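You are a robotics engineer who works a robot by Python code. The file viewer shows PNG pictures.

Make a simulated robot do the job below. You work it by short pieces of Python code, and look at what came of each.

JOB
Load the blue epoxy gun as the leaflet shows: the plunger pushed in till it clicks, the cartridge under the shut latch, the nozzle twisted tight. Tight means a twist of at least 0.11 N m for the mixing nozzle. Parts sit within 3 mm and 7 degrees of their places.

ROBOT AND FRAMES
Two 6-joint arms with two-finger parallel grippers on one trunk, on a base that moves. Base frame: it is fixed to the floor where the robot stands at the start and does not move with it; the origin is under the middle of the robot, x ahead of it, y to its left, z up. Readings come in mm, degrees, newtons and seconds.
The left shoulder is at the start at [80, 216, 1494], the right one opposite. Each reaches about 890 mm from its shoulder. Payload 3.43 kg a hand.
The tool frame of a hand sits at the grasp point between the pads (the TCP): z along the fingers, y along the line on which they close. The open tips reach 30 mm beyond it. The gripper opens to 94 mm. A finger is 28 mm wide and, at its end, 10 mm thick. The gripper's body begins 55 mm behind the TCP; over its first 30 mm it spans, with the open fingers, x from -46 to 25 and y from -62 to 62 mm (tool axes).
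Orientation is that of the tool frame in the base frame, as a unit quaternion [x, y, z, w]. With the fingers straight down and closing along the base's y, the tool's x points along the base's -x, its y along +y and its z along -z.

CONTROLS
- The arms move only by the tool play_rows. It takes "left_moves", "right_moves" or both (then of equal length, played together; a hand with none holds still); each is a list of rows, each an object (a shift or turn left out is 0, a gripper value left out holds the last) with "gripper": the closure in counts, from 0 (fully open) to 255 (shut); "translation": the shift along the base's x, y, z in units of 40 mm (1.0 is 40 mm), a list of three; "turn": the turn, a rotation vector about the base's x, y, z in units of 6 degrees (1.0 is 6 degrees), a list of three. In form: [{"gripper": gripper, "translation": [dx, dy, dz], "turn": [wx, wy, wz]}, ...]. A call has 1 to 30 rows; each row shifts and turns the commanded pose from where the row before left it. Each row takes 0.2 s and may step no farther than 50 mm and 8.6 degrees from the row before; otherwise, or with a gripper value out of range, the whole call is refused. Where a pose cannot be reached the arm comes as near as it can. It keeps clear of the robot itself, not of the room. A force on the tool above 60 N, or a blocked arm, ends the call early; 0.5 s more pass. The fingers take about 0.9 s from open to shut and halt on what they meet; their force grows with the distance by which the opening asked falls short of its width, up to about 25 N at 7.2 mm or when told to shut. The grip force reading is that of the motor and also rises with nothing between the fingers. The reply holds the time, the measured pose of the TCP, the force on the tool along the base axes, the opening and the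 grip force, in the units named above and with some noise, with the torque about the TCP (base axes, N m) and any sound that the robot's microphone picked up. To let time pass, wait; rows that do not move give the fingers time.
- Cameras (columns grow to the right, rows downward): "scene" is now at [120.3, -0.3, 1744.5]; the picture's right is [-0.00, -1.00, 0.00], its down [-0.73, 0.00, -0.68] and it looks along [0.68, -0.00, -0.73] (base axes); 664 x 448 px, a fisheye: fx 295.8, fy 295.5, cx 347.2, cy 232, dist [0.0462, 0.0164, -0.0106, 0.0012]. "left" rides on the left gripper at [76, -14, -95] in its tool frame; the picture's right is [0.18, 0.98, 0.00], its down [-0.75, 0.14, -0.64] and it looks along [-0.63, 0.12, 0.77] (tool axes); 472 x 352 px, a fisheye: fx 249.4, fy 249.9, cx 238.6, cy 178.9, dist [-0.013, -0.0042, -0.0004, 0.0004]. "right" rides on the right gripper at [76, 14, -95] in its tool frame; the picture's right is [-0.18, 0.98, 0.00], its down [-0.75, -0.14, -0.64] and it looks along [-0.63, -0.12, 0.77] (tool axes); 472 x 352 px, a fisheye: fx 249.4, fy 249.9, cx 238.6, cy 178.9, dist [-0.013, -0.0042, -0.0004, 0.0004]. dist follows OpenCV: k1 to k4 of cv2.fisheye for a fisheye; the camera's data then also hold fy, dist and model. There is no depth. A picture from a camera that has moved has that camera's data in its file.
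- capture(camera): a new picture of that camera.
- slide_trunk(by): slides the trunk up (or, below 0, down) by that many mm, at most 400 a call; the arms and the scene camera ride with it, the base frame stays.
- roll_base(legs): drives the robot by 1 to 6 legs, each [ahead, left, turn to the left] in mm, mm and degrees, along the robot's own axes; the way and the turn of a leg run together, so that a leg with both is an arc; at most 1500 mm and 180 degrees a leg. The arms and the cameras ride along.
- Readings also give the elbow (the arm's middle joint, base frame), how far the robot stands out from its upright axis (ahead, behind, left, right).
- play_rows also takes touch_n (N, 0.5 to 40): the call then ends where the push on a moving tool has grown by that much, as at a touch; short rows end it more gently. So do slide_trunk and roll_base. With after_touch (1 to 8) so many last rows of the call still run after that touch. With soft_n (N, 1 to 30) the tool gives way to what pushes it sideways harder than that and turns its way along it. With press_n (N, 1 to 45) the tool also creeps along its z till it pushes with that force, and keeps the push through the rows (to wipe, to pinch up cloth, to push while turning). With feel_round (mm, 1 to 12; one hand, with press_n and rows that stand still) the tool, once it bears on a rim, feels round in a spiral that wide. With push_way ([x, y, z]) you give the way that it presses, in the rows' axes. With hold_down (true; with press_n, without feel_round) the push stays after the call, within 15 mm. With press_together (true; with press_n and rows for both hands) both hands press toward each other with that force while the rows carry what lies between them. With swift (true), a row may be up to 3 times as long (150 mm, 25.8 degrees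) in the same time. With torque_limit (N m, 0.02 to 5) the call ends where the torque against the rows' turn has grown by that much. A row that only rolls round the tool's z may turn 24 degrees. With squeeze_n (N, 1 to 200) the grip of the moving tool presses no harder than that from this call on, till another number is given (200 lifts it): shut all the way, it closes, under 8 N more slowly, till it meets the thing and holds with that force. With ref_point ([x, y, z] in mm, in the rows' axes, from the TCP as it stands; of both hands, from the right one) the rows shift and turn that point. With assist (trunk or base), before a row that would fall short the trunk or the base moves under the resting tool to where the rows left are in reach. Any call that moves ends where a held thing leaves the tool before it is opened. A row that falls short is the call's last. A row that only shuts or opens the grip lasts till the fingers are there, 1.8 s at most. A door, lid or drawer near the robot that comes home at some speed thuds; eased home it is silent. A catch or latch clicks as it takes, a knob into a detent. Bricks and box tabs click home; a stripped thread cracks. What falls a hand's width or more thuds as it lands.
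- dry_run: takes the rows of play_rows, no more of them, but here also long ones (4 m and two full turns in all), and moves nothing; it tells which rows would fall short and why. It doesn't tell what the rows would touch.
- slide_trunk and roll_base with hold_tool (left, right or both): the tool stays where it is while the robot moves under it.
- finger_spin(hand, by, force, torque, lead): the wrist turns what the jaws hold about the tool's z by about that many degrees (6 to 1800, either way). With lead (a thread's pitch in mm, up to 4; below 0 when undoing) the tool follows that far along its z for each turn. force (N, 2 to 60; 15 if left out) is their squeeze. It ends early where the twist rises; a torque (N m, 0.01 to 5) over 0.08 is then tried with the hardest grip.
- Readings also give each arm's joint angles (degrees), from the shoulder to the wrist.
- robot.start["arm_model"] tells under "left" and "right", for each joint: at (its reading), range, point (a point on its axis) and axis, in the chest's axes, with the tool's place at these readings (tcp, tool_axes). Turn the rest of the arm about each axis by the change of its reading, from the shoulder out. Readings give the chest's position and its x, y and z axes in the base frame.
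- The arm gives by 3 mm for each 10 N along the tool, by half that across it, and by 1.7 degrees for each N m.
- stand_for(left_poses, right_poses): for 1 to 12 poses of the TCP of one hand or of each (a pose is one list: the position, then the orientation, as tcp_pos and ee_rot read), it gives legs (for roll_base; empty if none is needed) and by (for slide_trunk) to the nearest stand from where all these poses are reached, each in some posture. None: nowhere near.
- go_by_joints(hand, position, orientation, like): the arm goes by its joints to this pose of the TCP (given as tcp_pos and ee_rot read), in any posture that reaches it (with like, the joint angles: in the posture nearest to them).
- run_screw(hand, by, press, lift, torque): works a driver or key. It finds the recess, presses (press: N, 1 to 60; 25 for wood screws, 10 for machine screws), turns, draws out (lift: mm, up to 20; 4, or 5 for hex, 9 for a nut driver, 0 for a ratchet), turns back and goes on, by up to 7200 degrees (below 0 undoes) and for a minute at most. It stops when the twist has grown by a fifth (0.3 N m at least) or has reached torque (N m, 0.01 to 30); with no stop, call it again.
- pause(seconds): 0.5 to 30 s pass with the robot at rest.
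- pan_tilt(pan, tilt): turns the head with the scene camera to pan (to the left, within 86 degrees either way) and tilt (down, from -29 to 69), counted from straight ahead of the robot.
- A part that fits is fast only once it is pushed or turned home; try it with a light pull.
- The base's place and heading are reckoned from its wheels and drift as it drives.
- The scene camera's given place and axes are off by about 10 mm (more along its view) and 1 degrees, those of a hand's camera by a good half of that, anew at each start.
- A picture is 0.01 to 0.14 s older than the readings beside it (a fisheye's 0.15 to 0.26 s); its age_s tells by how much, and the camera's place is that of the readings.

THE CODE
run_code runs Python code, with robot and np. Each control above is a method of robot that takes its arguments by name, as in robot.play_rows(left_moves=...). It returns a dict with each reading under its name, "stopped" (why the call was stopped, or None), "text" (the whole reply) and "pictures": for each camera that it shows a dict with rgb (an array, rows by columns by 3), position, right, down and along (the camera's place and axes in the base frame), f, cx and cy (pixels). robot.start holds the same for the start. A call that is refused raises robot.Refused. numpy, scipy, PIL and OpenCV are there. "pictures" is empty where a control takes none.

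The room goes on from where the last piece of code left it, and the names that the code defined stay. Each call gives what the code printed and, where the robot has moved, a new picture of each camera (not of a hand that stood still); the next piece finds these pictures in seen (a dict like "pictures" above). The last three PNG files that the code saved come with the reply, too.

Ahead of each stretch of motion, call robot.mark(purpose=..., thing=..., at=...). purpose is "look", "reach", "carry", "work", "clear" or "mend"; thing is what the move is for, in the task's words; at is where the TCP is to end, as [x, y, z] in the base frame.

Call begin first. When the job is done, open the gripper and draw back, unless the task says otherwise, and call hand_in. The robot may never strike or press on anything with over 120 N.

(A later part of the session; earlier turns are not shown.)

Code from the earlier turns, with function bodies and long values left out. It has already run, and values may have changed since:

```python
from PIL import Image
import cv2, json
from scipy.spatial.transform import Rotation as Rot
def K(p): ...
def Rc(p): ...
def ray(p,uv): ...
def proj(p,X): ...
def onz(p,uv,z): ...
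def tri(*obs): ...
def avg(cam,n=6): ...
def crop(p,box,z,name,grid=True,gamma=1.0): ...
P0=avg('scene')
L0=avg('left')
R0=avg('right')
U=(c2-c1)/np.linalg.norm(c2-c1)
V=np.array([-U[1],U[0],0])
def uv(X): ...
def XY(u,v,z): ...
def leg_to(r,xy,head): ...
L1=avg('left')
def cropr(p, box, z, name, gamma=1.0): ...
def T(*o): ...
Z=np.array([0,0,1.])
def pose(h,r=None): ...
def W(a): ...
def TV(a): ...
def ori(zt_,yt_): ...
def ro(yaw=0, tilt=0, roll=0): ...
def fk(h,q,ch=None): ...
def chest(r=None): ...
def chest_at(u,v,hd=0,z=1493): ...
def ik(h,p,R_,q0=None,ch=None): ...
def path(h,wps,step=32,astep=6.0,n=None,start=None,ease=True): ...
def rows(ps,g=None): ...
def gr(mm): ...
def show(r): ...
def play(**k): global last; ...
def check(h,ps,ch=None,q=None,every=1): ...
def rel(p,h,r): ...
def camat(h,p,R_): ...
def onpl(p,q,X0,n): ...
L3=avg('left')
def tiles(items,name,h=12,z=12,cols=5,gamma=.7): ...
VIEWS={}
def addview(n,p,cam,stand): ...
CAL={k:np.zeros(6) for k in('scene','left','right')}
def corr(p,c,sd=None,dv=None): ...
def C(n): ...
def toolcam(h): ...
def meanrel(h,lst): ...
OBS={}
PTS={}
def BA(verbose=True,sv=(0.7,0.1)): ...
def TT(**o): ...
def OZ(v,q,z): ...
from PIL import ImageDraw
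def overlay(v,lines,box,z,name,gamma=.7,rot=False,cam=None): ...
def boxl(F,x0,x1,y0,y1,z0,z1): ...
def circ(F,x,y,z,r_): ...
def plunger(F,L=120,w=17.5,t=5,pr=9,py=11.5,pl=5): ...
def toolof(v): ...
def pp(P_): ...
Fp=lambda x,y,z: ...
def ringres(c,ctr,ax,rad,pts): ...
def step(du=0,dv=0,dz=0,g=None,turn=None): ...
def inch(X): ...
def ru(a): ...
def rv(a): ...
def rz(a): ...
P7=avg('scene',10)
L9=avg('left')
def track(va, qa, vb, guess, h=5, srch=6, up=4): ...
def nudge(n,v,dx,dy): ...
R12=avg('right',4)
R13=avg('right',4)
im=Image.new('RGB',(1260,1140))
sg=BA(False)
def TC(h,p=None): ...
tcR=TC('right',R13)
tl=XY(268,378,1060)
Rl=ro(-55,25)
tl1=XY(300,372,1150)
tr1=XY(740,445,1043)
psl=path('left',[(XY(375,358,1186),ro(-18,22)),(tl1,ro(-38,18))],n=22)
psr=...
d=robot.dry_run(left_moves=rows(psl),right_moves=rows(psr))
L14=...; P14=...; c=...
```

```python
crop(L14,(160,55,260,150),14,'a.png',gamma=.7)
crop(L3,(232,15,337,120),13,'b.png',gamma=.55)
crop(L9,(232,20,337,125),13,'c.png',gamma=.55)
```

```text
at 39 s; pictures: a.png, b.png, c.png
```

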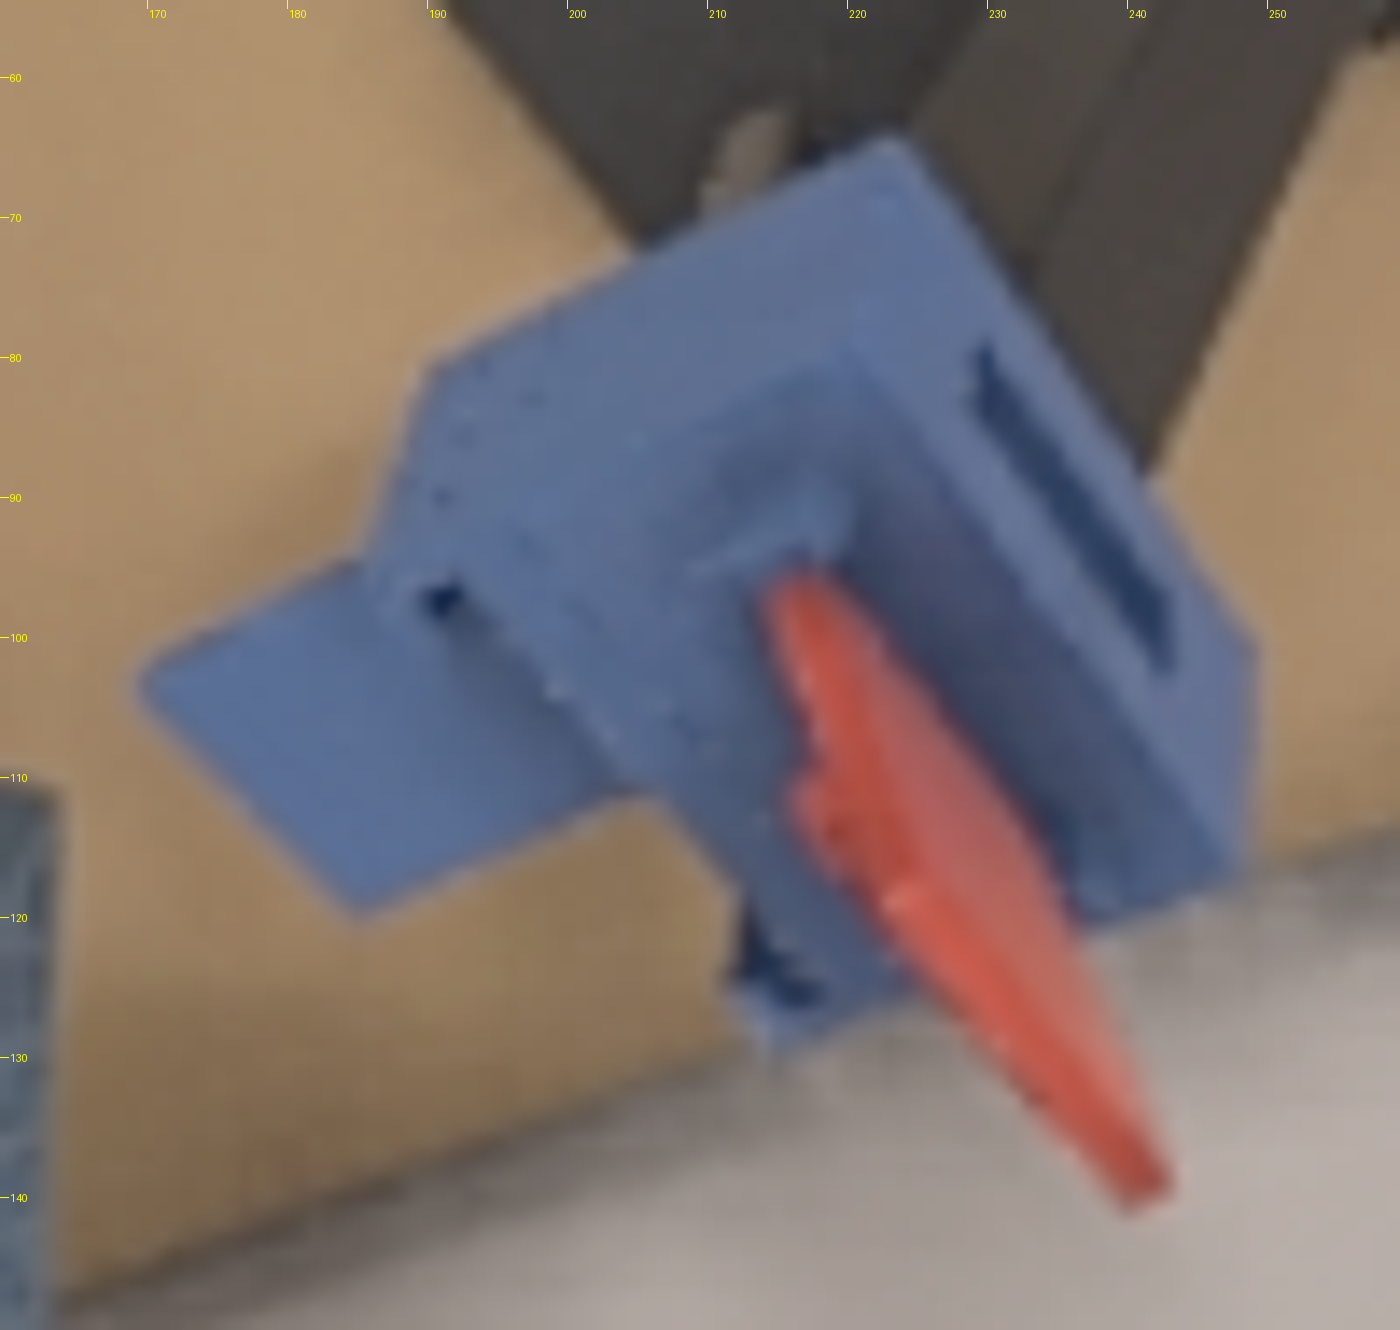

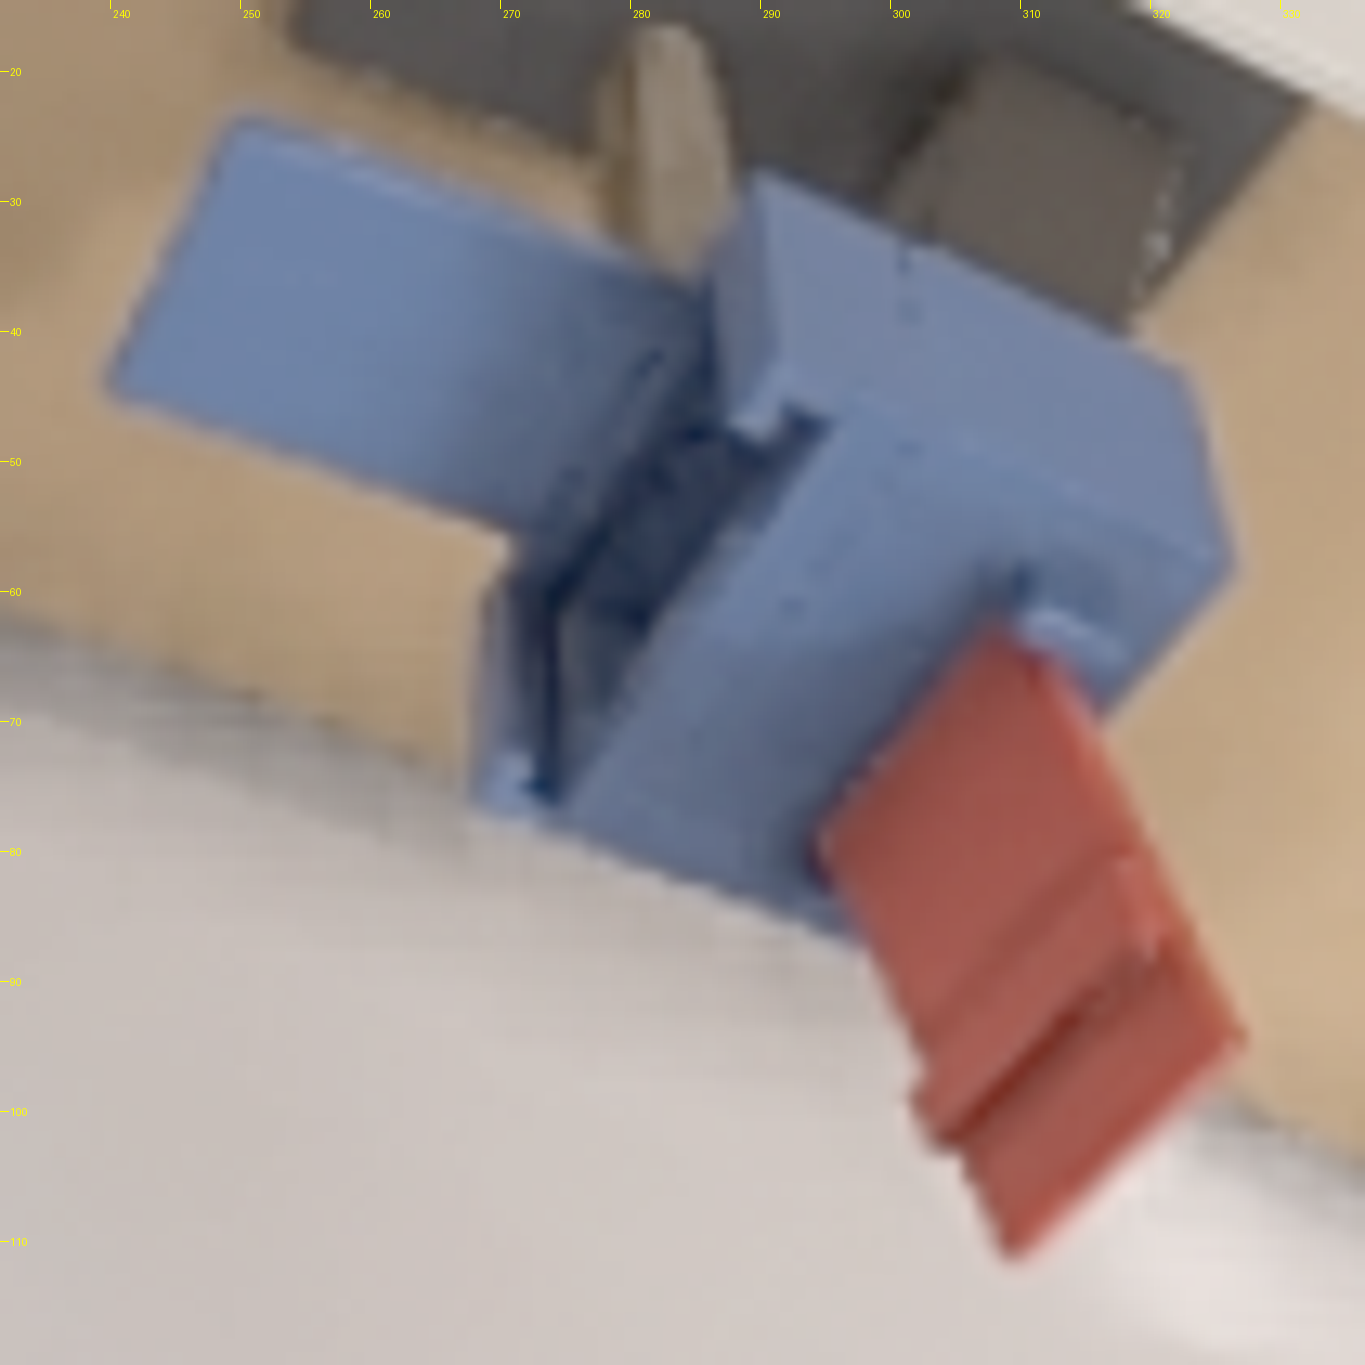

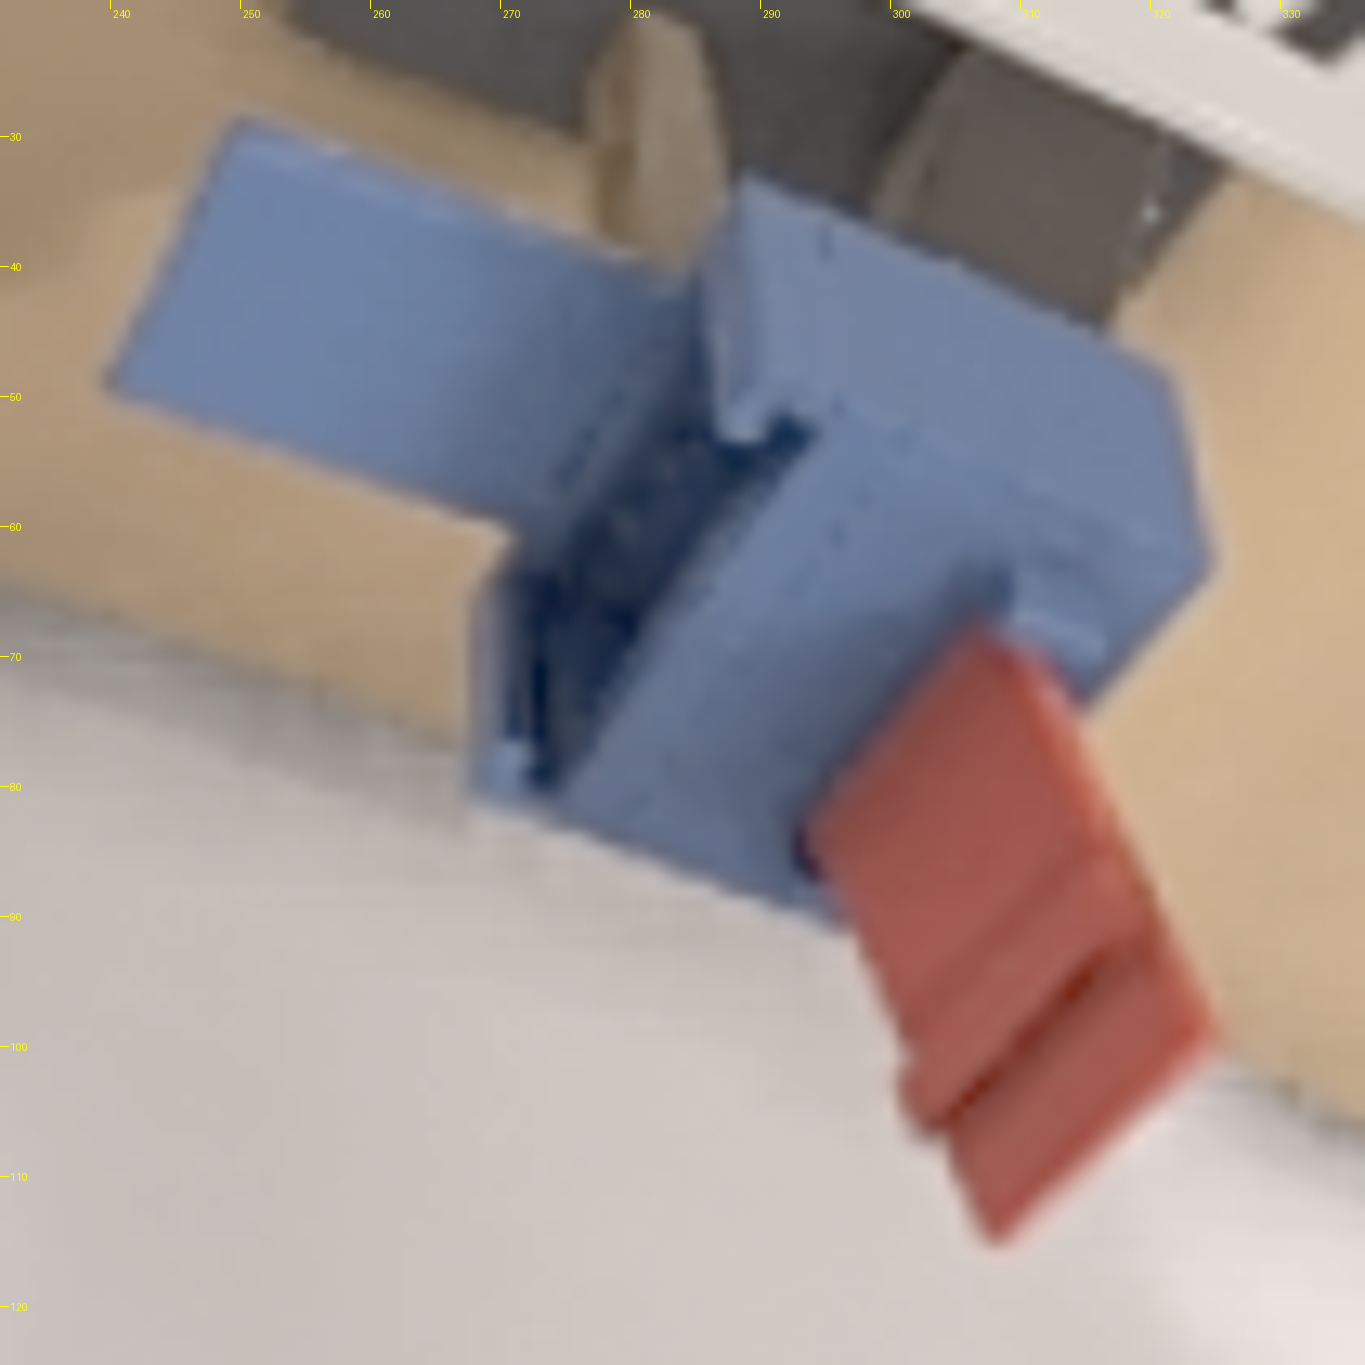

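```python
OBS['latch_f']['L14']=(240.4,141.3);OBS['latch_f']['L3']=(309.3,112.2);OBS['latch_f']['L9']=(308,115.8)
OBS['g_rnt']={'L3':(326.9,58.4),'L9':(325.3,63),'L14':(221,80)}
OBS['g_rnb']={'L3':(322.7,42.8),'L9':(321.3,48),'L14':(223.6,63.4)}
OBS['g_fnb']={'L3':(289.5,27.2),'L9':(288.4,32.6),'L14':(190.2,80.5)}
OBS['g_fft']={'L3':(267.4,76.7),'L9':(267.3,80.7),'L14':(214.5,129.8)}
OBS['g_sf']={'L3':(239.3,44.8),'L9':(239.3,49.5),'L14':(185,120.6)}
OBS['g_snb']={'L3':(249.7,23),'L9':(249.7,28.2),'L14':(169.5,102.3)}
OBS['g_slotn']={'L3':(293.3,47.3),'L9':(292.3,52.8),'L14':(191,97.3)}
OBS['g_slotf']={'L3':(273,75.3),'L9':(273,79.2),'L14':(216.2,125.2)}
OBS['gb_rn']['L14']=(255.9,20.3);OBS['gb_rf']['L14']=(273.7,51.1)
OBS['tl']['L14']=(123.5,72.5)
OBS['lb_br']['R14']=(288,20.5)
sg=BA()
for n in PTS:
    if n.startswith('g') or n in('latch_f','tl','br','bl'): print(n,uv(PTS[n]),sg[n])
```

```text
cost 100.2
scene [0.66, 6.29, -3.99, -0.41, 1.29, -0.13] sd [3.73, 3.8, 2.54, 0.22, 0.21, 0.14]
left [-5.58, -1.43, 5.47, 0.22, 0.06, -0.14] sd [0.33, 0.53, 0.75, 0.16, 0.13, 0.09]
right [3.89, 4.6, 4.17, -0.38, -0.55, 0.14] sd [0.29, 0.53, 0.76, 0.15, 0.11, 0.08]
GP [ 13.8  29.9   1.7  24.1 -65.4  40.2  22.1] STD {0: [-3.8, 11.01, 0.5], 1: [0.08, 2.1, -0.0], 2: [0.0, 0.0, 0.0]}
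fing 0.62 scr 0.24
P0 10 0.49 [-0.27, -0.01, -0.1, -0.01, 0.07, -0.01] []
L0 3 0.4 [0.25, 0.06, 0.66, -0.08, -0.05, 0.03] []
P1 8 0.31 [0.01, 0.1, -0.06, 0.02, 0.03, 0.0] []
L1 6 0.38 [-0.09, -0.07, 0.02, 0.02, -0.0, 0.01] []
R1 10 0.32 [-1.26, -0.41, -0.34, -0.05, 0.13, -0.08] []
L2 5 0.44 [0.07, 0.07, -1.16, -0.05, 0.06, 0.03] []
L3 10 0.23 [0.14, -0.03, 0.03, -0.05, 0.05, -0.04] []
R3 14 0.39 [0.18, -1.75, 0.76, -0.01, -0.05, -0.02] []
P3 4 0.21 [0.14, -0.05, 0.18, -0.01, -0.08, -0.02] []
R4 13 0.29 [-0.8, 1.06, 0.38, 0.07, 0.13, -0.02] []
R5 4 0.19 [0.89, 0.26, 0.04, 0.01, -0.04, -0.06] []
R7 12 0.38 [0.65, 0.94, -0.98, 0.05, -0.09, 0.06] []
P7 1 0.11 [-0.05, -0.06, -0.04, -0.02, 0.02, -0.02] []
R8 9 0.51 [0.13, -0.06, -0.05, -0.02, -0.04, 0.06] [('nb_fr', [0.0, 2.1])]
R9 9 0.16 [0.03, 0.38, 0.25, 0.04, -0.01, -0.01] []
L9 10 0.31 [0.77, 0.65, -0.13, 0.03, 0.01, -0.02] []
P9 7 0.34 [0.08, 0.12, -0.02, 0.03, -0.04, 0.02] []
R10 3 0.13 [-0.16, -0.14, 0.43, 0.01, 0.02, 0.01] []
R11 3 0.16 [-0.02, -0.19, -0.42, -0.02, -0.01, -0.03] []
R14 1 0.2 [0.14, -0.39, -0.03, -0.04, -0.02, 0.01] []
L14 12 0.32 [-0.82, -0.5, 0.58, 0.0, -0.09, -0.02] []
bl [372.1 165.7 825.4] [1.1 1.1 1.5]
tl [ 365.5  314.3 1086.4] [0.8 0.7 0.8]
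br [794.4 179.7 827.5] [0.8 0.9 1.2]
gb_rn [321.8 416.6 824.4] [1.9 1.1 2.8]
gb_rf [318.7 480.2 828.6] [2.  1.1 2.4]
latch_f [ 362.8  467.3 1029.1] [1.1 0.9 1.3]
g_rnt [364.6 414.8 973.7] [1.  0.9 1.5]
g_rnb [365.  414.8 937.8] [1.  0.9 1.7]
g_fnb [418.5 416.1 938.2] [1.1 0.9 1.7]
g_fft [416.7 485.2 974. ] [1.3 1.  1.6]
g_sf [467.6 472.  943.6] [1.4 1.  1.9]
g_snb [468.4 432.7 940.2] [1.2 0.9 1.8]
g_slotn [411.9 421.5 974.3] [1.  0.9 1.5]
g_slotf [410.5 479.6 972.8] [1.2 1.  1.6]
at 39 s; pictures: none, as the robot has not moved
```

```python
GUN=dict(o=XY(409.2,450.5,956),R=Rot.from_matrix(np.array([U,V,Z]).T)*Rot.from_rotvec([0,0,np.radians(1.45)]))
def G(x,y,z): return GUN['o']+GUN['R'].apply([x,y,z])
def inG(X): return GUN['R'].inv().apply(X-GUN['o'])
def GX(v,q,x): return inG(onpl(C(v),q,G(x,0,0),GUN['R'].apply([1,0,0])))
def GY(v,q,y): return inG(onpl(C(v),q,G(0,y,0),GUN['R'].apply([0,1,0])))
def GZ(v,q,z): return inG(onpl(C(v),q,G(0,0,z),GUN['R'].apply([0,0,1])))
for n in PTS:
    if n.startswith('g') or n=='latch_f': print(n,inG(PTS[n]))
print('rear',[GX('L14',q,-45.3) for q in[(229.8,78.5),(228.7,83.8),(243.2,97.8),(242.9,103.3),(249.4,101),(248.2,117.2)]])
print('front',[GX('L3',q,0) for q in[(275,61),(275,73),(284,47),(289,54),(278.5,68)]])
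print('foot',[GZ('L14',q,-127) for q in[(273.7,51.1),(255.5,22),(190.5,53.5)]],GZ('L3',(253.5,17),-127))
print('handle',[GZ('L14',q,-127) for q in[(262,46),(252,35),(237,42)]],[GY('L14',q,-12) for q in[(252,35),(233,74),(237,42),(224.5,64)]],[GY('L3',q,-12) for q in[(322,25),(319,39),(307,19),(300,30)]])
print('trigger',[GY('L3',q,-6) for q in[(281,17),(285,17),(281,34),(288,30)]])
print('latch',[GY('L3',q,-20) for q in[(327.3,94.5),(308.5,62),(312,64.5),(317,80.5),(320,88)]],[GY('L3',q,20) for q in[(309.3,112.2),(294,80),(301.5,99),(303.5,103.5),(302.5,97)]])
def gunl():
    return boxl(G,-45.3,8.4,-35,35,-18,18)+boxl(G,0,58.7,-20,20,-16,-12.4)+[([G(x,y,z) for y,z in[(-18.5,-6),(18.5,-6),(18.5,6),(-18.5,6),(-18.5,-6)]],(255,0,0)) for x in(-45.3,)]+[([G(0,y,z) for y,z in[(-23,-11),(23,-11),(23,11),(-23,11),(-23,-11)]],(255,0,0))]+[([G(x,y,18) for x,y in[(0,-30.5),(4.4,-30.5),(4.4,30.5),(0,30.5),(0,-30.5)]],(0,255,0))]
overlay('L14',gunl(),(160,55,260,150),12,'a.png');overlay('L3',gunl(),(232,15,337,120),12,'b.png',.45)
```

```text
gb_rn [ -88.2  -31.6 -131.6]
gb_rf [ -89.7   31.9 -127.4]
latch_f [-46.   18.   73.1]
g_rnt [-45.5 -34.5  17.7]
g_rnb [-45.1 -34.6 -18.2]
g_fnb [  8.5 -34.6 -17.8]
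g_fft [ 8.4 34.5 18. ]
g_sf [ 59.   20.  -12.4]
g_snb [ 58.7 -19.3 -15.8]
g_slotn [  2.  -29.   18.3]
g_slotf [ 2.  29.1 16.8]
rear [array([-45.3, -17.8,  -5.9]), array([-45.3, -18.3,   6.5]), array([-45.3,  17.7,  -5.3]), array([-45.3,  17.9,   6. ]), array([-45.3,  34.9, -17.2]), array([-45.3,  33.7,  17.7])]
front [array([ -0. ,  27.2, -13.7]), array([ 0. , 27.5, 13.1]), array([ -0.,  -2., -15.]), array([ -0. , -14.1,  15. ]), array([-0. , 16.5, 13.2])]
foot [array([ -89.8,   31.4, -127. ]), array([ -87.2,  -30.8, -127. ]), array([  38.3,  -31.2, -127. ])] [  38.3   31.3 -127. ]
handle [array([ -76.4,   14.1, -127. ]), array([ -71.2,  -11.9, -127. ]), array([ -43.1,  -11.2, -127. ])] [array([ -71.3,  -12. , -126.7]), array([-45. , -12. , -24.3]), array([ -43.7,  -12. , -125. ]), array([-27. , -12. , -64.7])] [array([ -76.7,  -12. , -125.7]), array([-60.6, -12. , -66.9]), array([ -44.4,  -12. , -119.5]), array([-25.1, -12. , -66.7])]
trigger [array([  3.9,  -6. , -94.9]), array([  -3.6,   -6. , -101. ]), array([  5.9,  -6. , -40.2]), array([ -6.8,  -6. , -60.9])]
latch [array([-47.8, -20. ,  70.6]), array([-25.3, -20. ,  22.9]), array([-30.4, -20. ,  24.9]), array([-34.6, -20. ,  53.2]), array([-37.6, -20. ,  64.7])] [array([-47.1,  20. ,  71.7]), array([-26. ,  20. ,  21.6]), array([-36.1,  20. ,  53.4]), array([-38.8,  20. ,  60.2]), array([-38. ,  20. ,  48.9])]
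at 39 s; pictures: a.png, b.png
```

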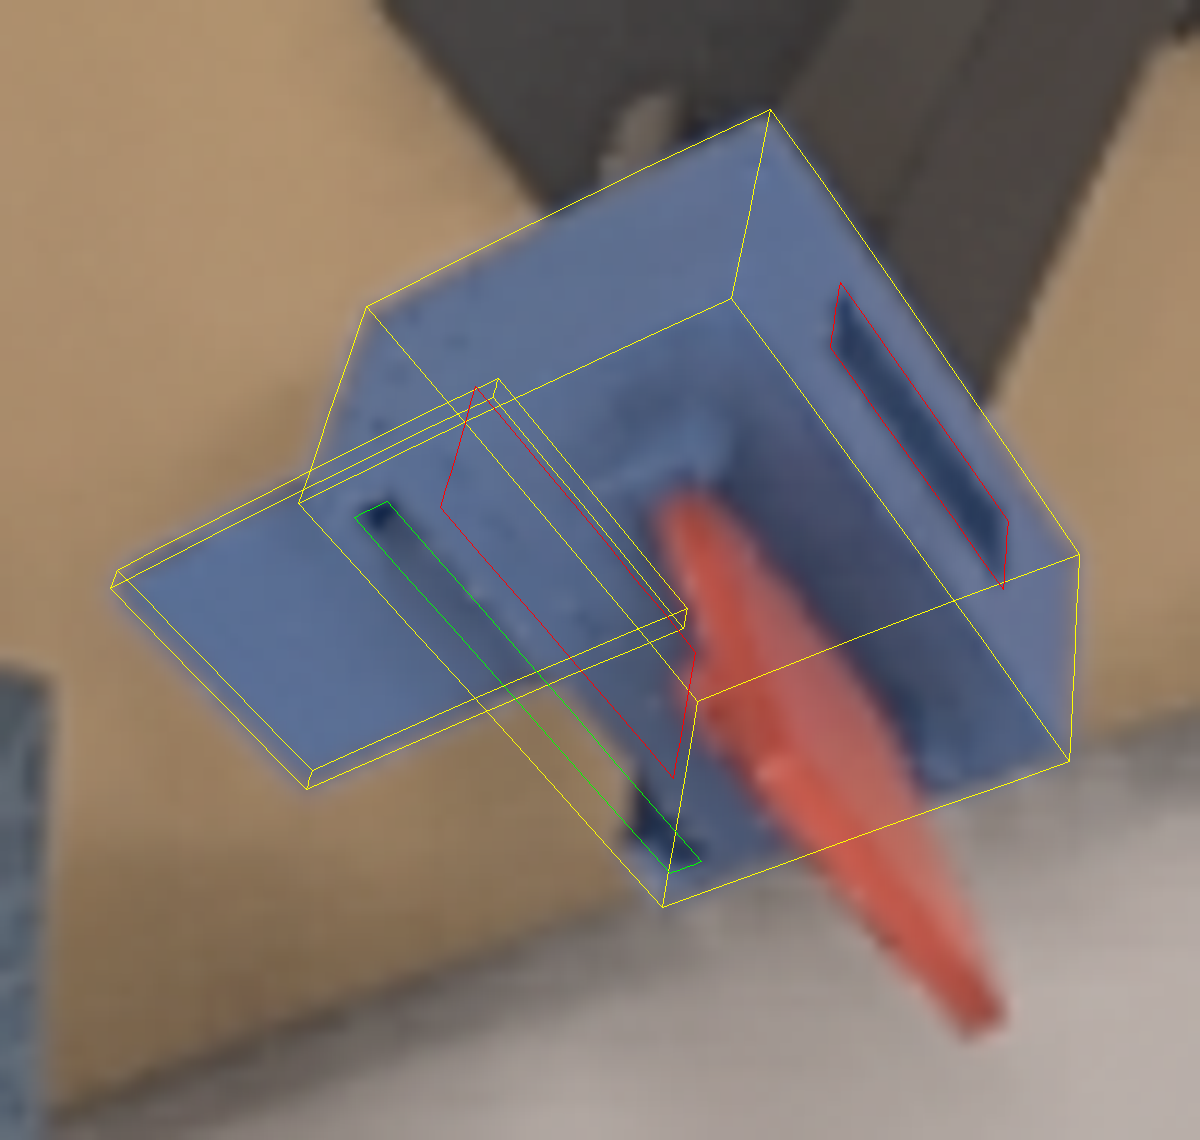

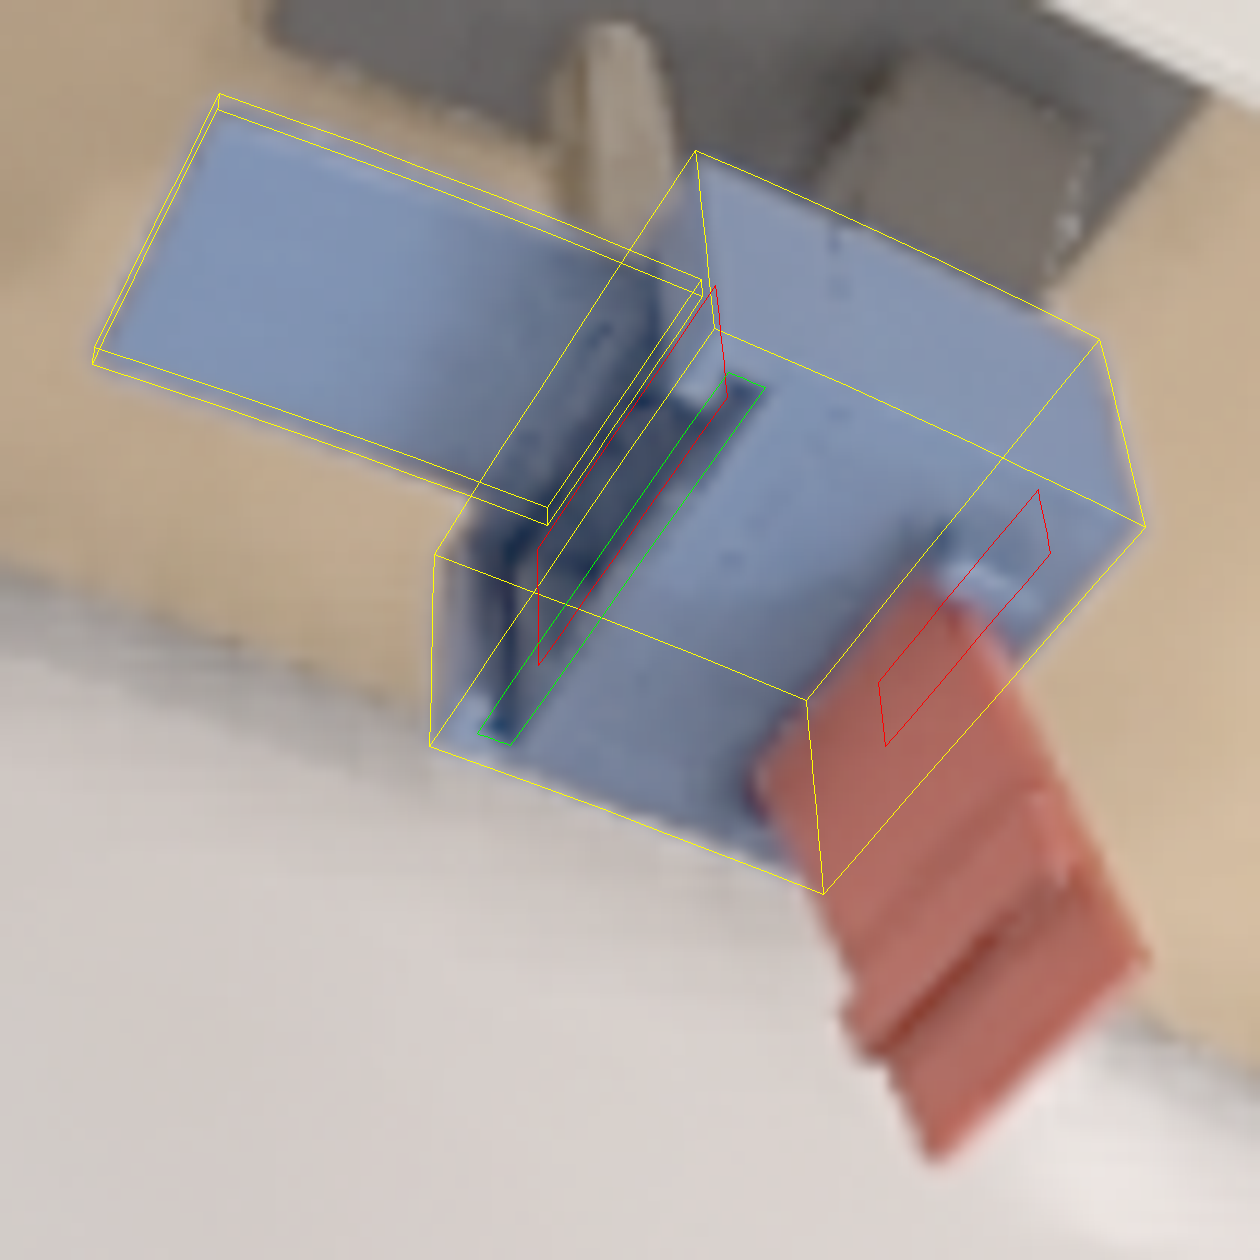

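```python
crop(L1,(335,35,425,115),12,'a.png',gamma=.8)
im=Image.new('RGB',(1500,1000))
for i,(p,b) in enumerate([(P0,(292,298,324,338)),(P14,(224,340,260,380)),(P7,(218,290,252,330))]):
    crop(p,b,13,'t.png',gamma=.8);im.paste(Image.open('t.png'),(490*i,0))
crop(L0,(125,0,200,40),10,'t.png',gamma=.8);im.paste(Image.open('t.png'),(0,540))
crop(R0,(432,50,472,110),7,'t.png',gamma=.8);im.paste(Image.open('t.png'),(800,540))
im.save('b.png')
```

```text
at 39 s; pictures: a.png, t.png, b.png
```

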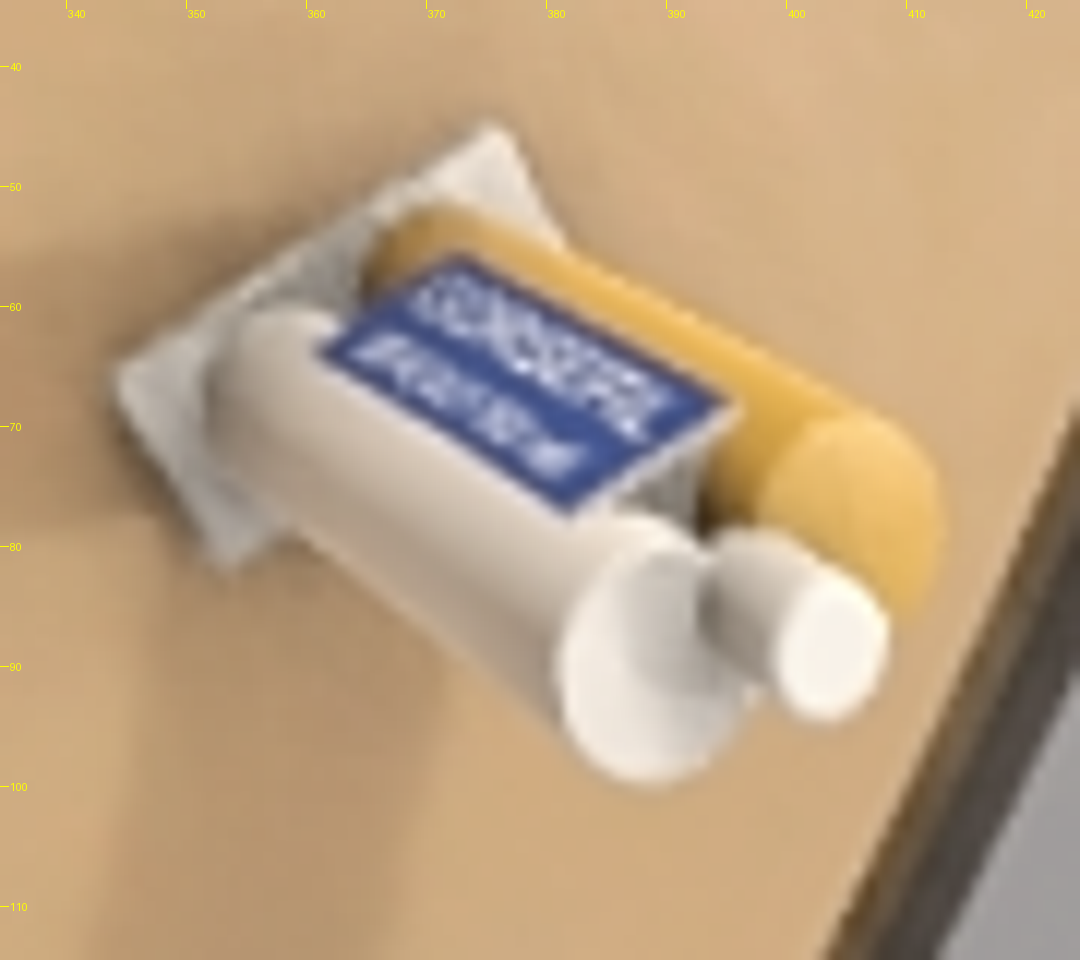

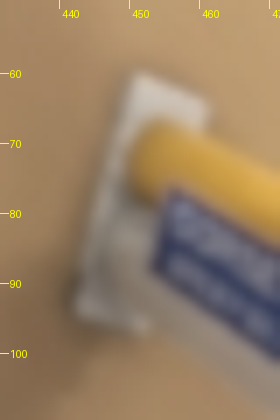

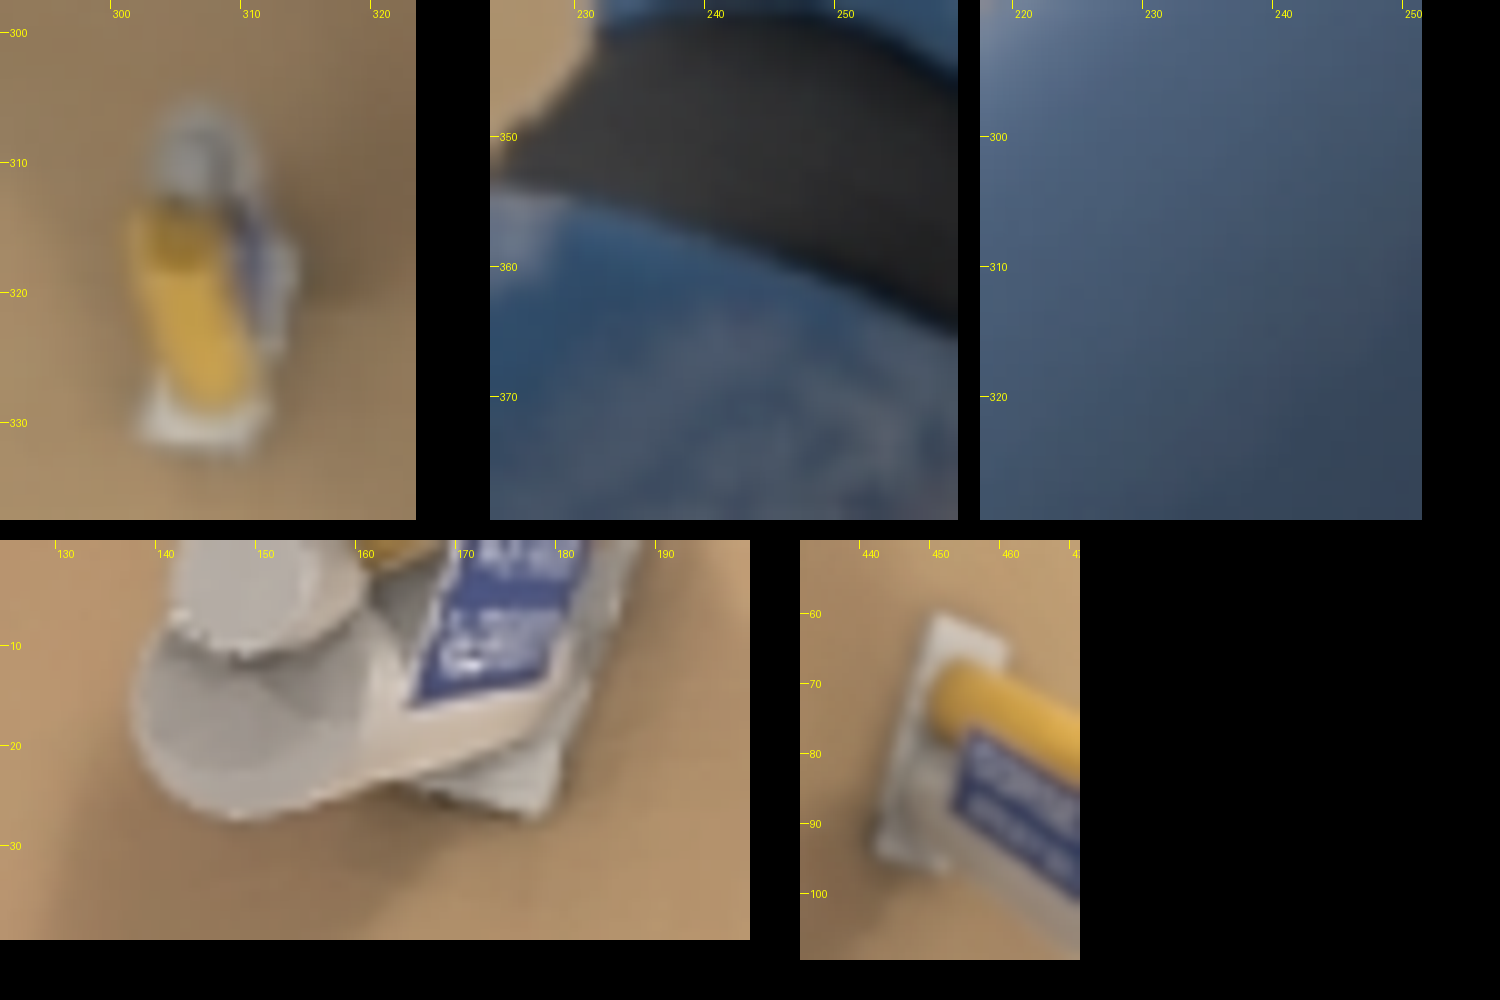

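```python
OBS['ct_top']={'L1':(403.7,88.5),'L0':(148.3,3.7),'P0':(305.7,309.7)}
OBS['ct_w']={'L1':(389,90),'L0':(149.5,16)}
OBS['ct_f1']={'L1':(375.7,44.7),'R0':(451,60),'P0':(310.5,332.5)}
OBS['ct_f2']={'L1':(343.7,66.5),'R0':(442.3,94.5)}
OBS['ct_f3']={'L1':(353.5,82.3),'L0':(179,27)}
sg=BA(False)
for n in PTS:
    if n.startswith('ct'): print(n,uv(PTS[n]),sg[n],[np.round(proj(C(v),PTS[n])-q,1).tolist() for v,q in OBS[n].items()])
print([OZ('L1',q,826) for q in[(375.7,44.7),(343.7,66.5),(353.5,82.3)]])
print([OZ('L1',q,905) for q in[(389,90),(405.3,79),(381,90),(388,100),(407,69)]])
```

```text
ct_top [109.4 123.9 922.9] [1.3 1.4 1.4] [[-0.2, 0.1], [-0.1, -0.2], [-0.2, 0.0]]
ct_w [116.7 134.4 909.3] [1.3 1.4 1.5] [[-0.0, 0.1], [-0.0, -0.1]]
ct_f1 [102.3  91.1 821.6] [1.5 1.8 2.2] [[0.2, -0.1], [-0.3, 0.1], [-0.2, -0.2]]
ct_f2 [138.  139.7 822.9] [1.4 2.  2.8] [[0.1, 0.0], [-0.1, 0.0]]
ct_f3 [114.8 156.4 822.9] [1.4 1.5 2. ] [[-0.0, 0.1], [-0.0, -0.1]]
[array([105.1,  91.4, 826. ]), array([139.6, 139.4, 826. ]), array([116.5, 155.8, 826. ])]
[array([113.4, 134.9, 905. ]), array([ 97.9, 114.1, 905. ]), array([123.7, 138.8, 905. ]), array([108.7, 146.4, 905. ]), array([101.4, 102.3, 905. ])]
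at 39 s; pictures: none, as the robot has not moved
```

```python
a=PTS['bl'];ex=PTS['br']-PTS['bl'];ex/=np.linalg.norm(ex);ey=(PTS['tl']+PTS['tr']-PTS['bl']-PTS['br']);ey-=ex*(ex@ey);ey/=np.linalg.norm(ey)
nrm=np.cross(ex,ey);a=a+nrm*np.mean([(PTS[n]-a)@nrm for n in('x12','shelf1','base1','tl','tr','br','bl')])
def rect(v,x0,x1,y0,y1,z,name,gamma=.8):
    xs=np.arange(x0,x1,1/z);ys=np.arange(y1,y0,-1/z);X=a+xs[None,:,None]*ex+ys[:,None,None]*ey
    q=proj(C(v),X).astype(np.float32);im=cv2.remap(VIEWS[v]['p']['rgb'],q[...,0],q[...,1],cv2.INTER_CUBIC)
    im=Image.fromarray((255*(im/255.)**gamma).astype(np.uint8));d=ImageDraw.Draw(im)
    for x in range(int(x0//10+1)*10,int(x1),10): d.line([((x-x0)*z,0),((x-x0)*z,10)],fill=(255,0,255));d.text(((x-x0)*z+2,10),str(x),fill=(255,0,255))
    im.save(name);return im
rect('R1',280,420,35,105,11,'a.png');rect('L2',200,420,140,260,7,'b.png');rect('L1',10,280,10,140,6,'c.png')
```

```text
at 39 s; pictures: a.png, b.png, c.png
```

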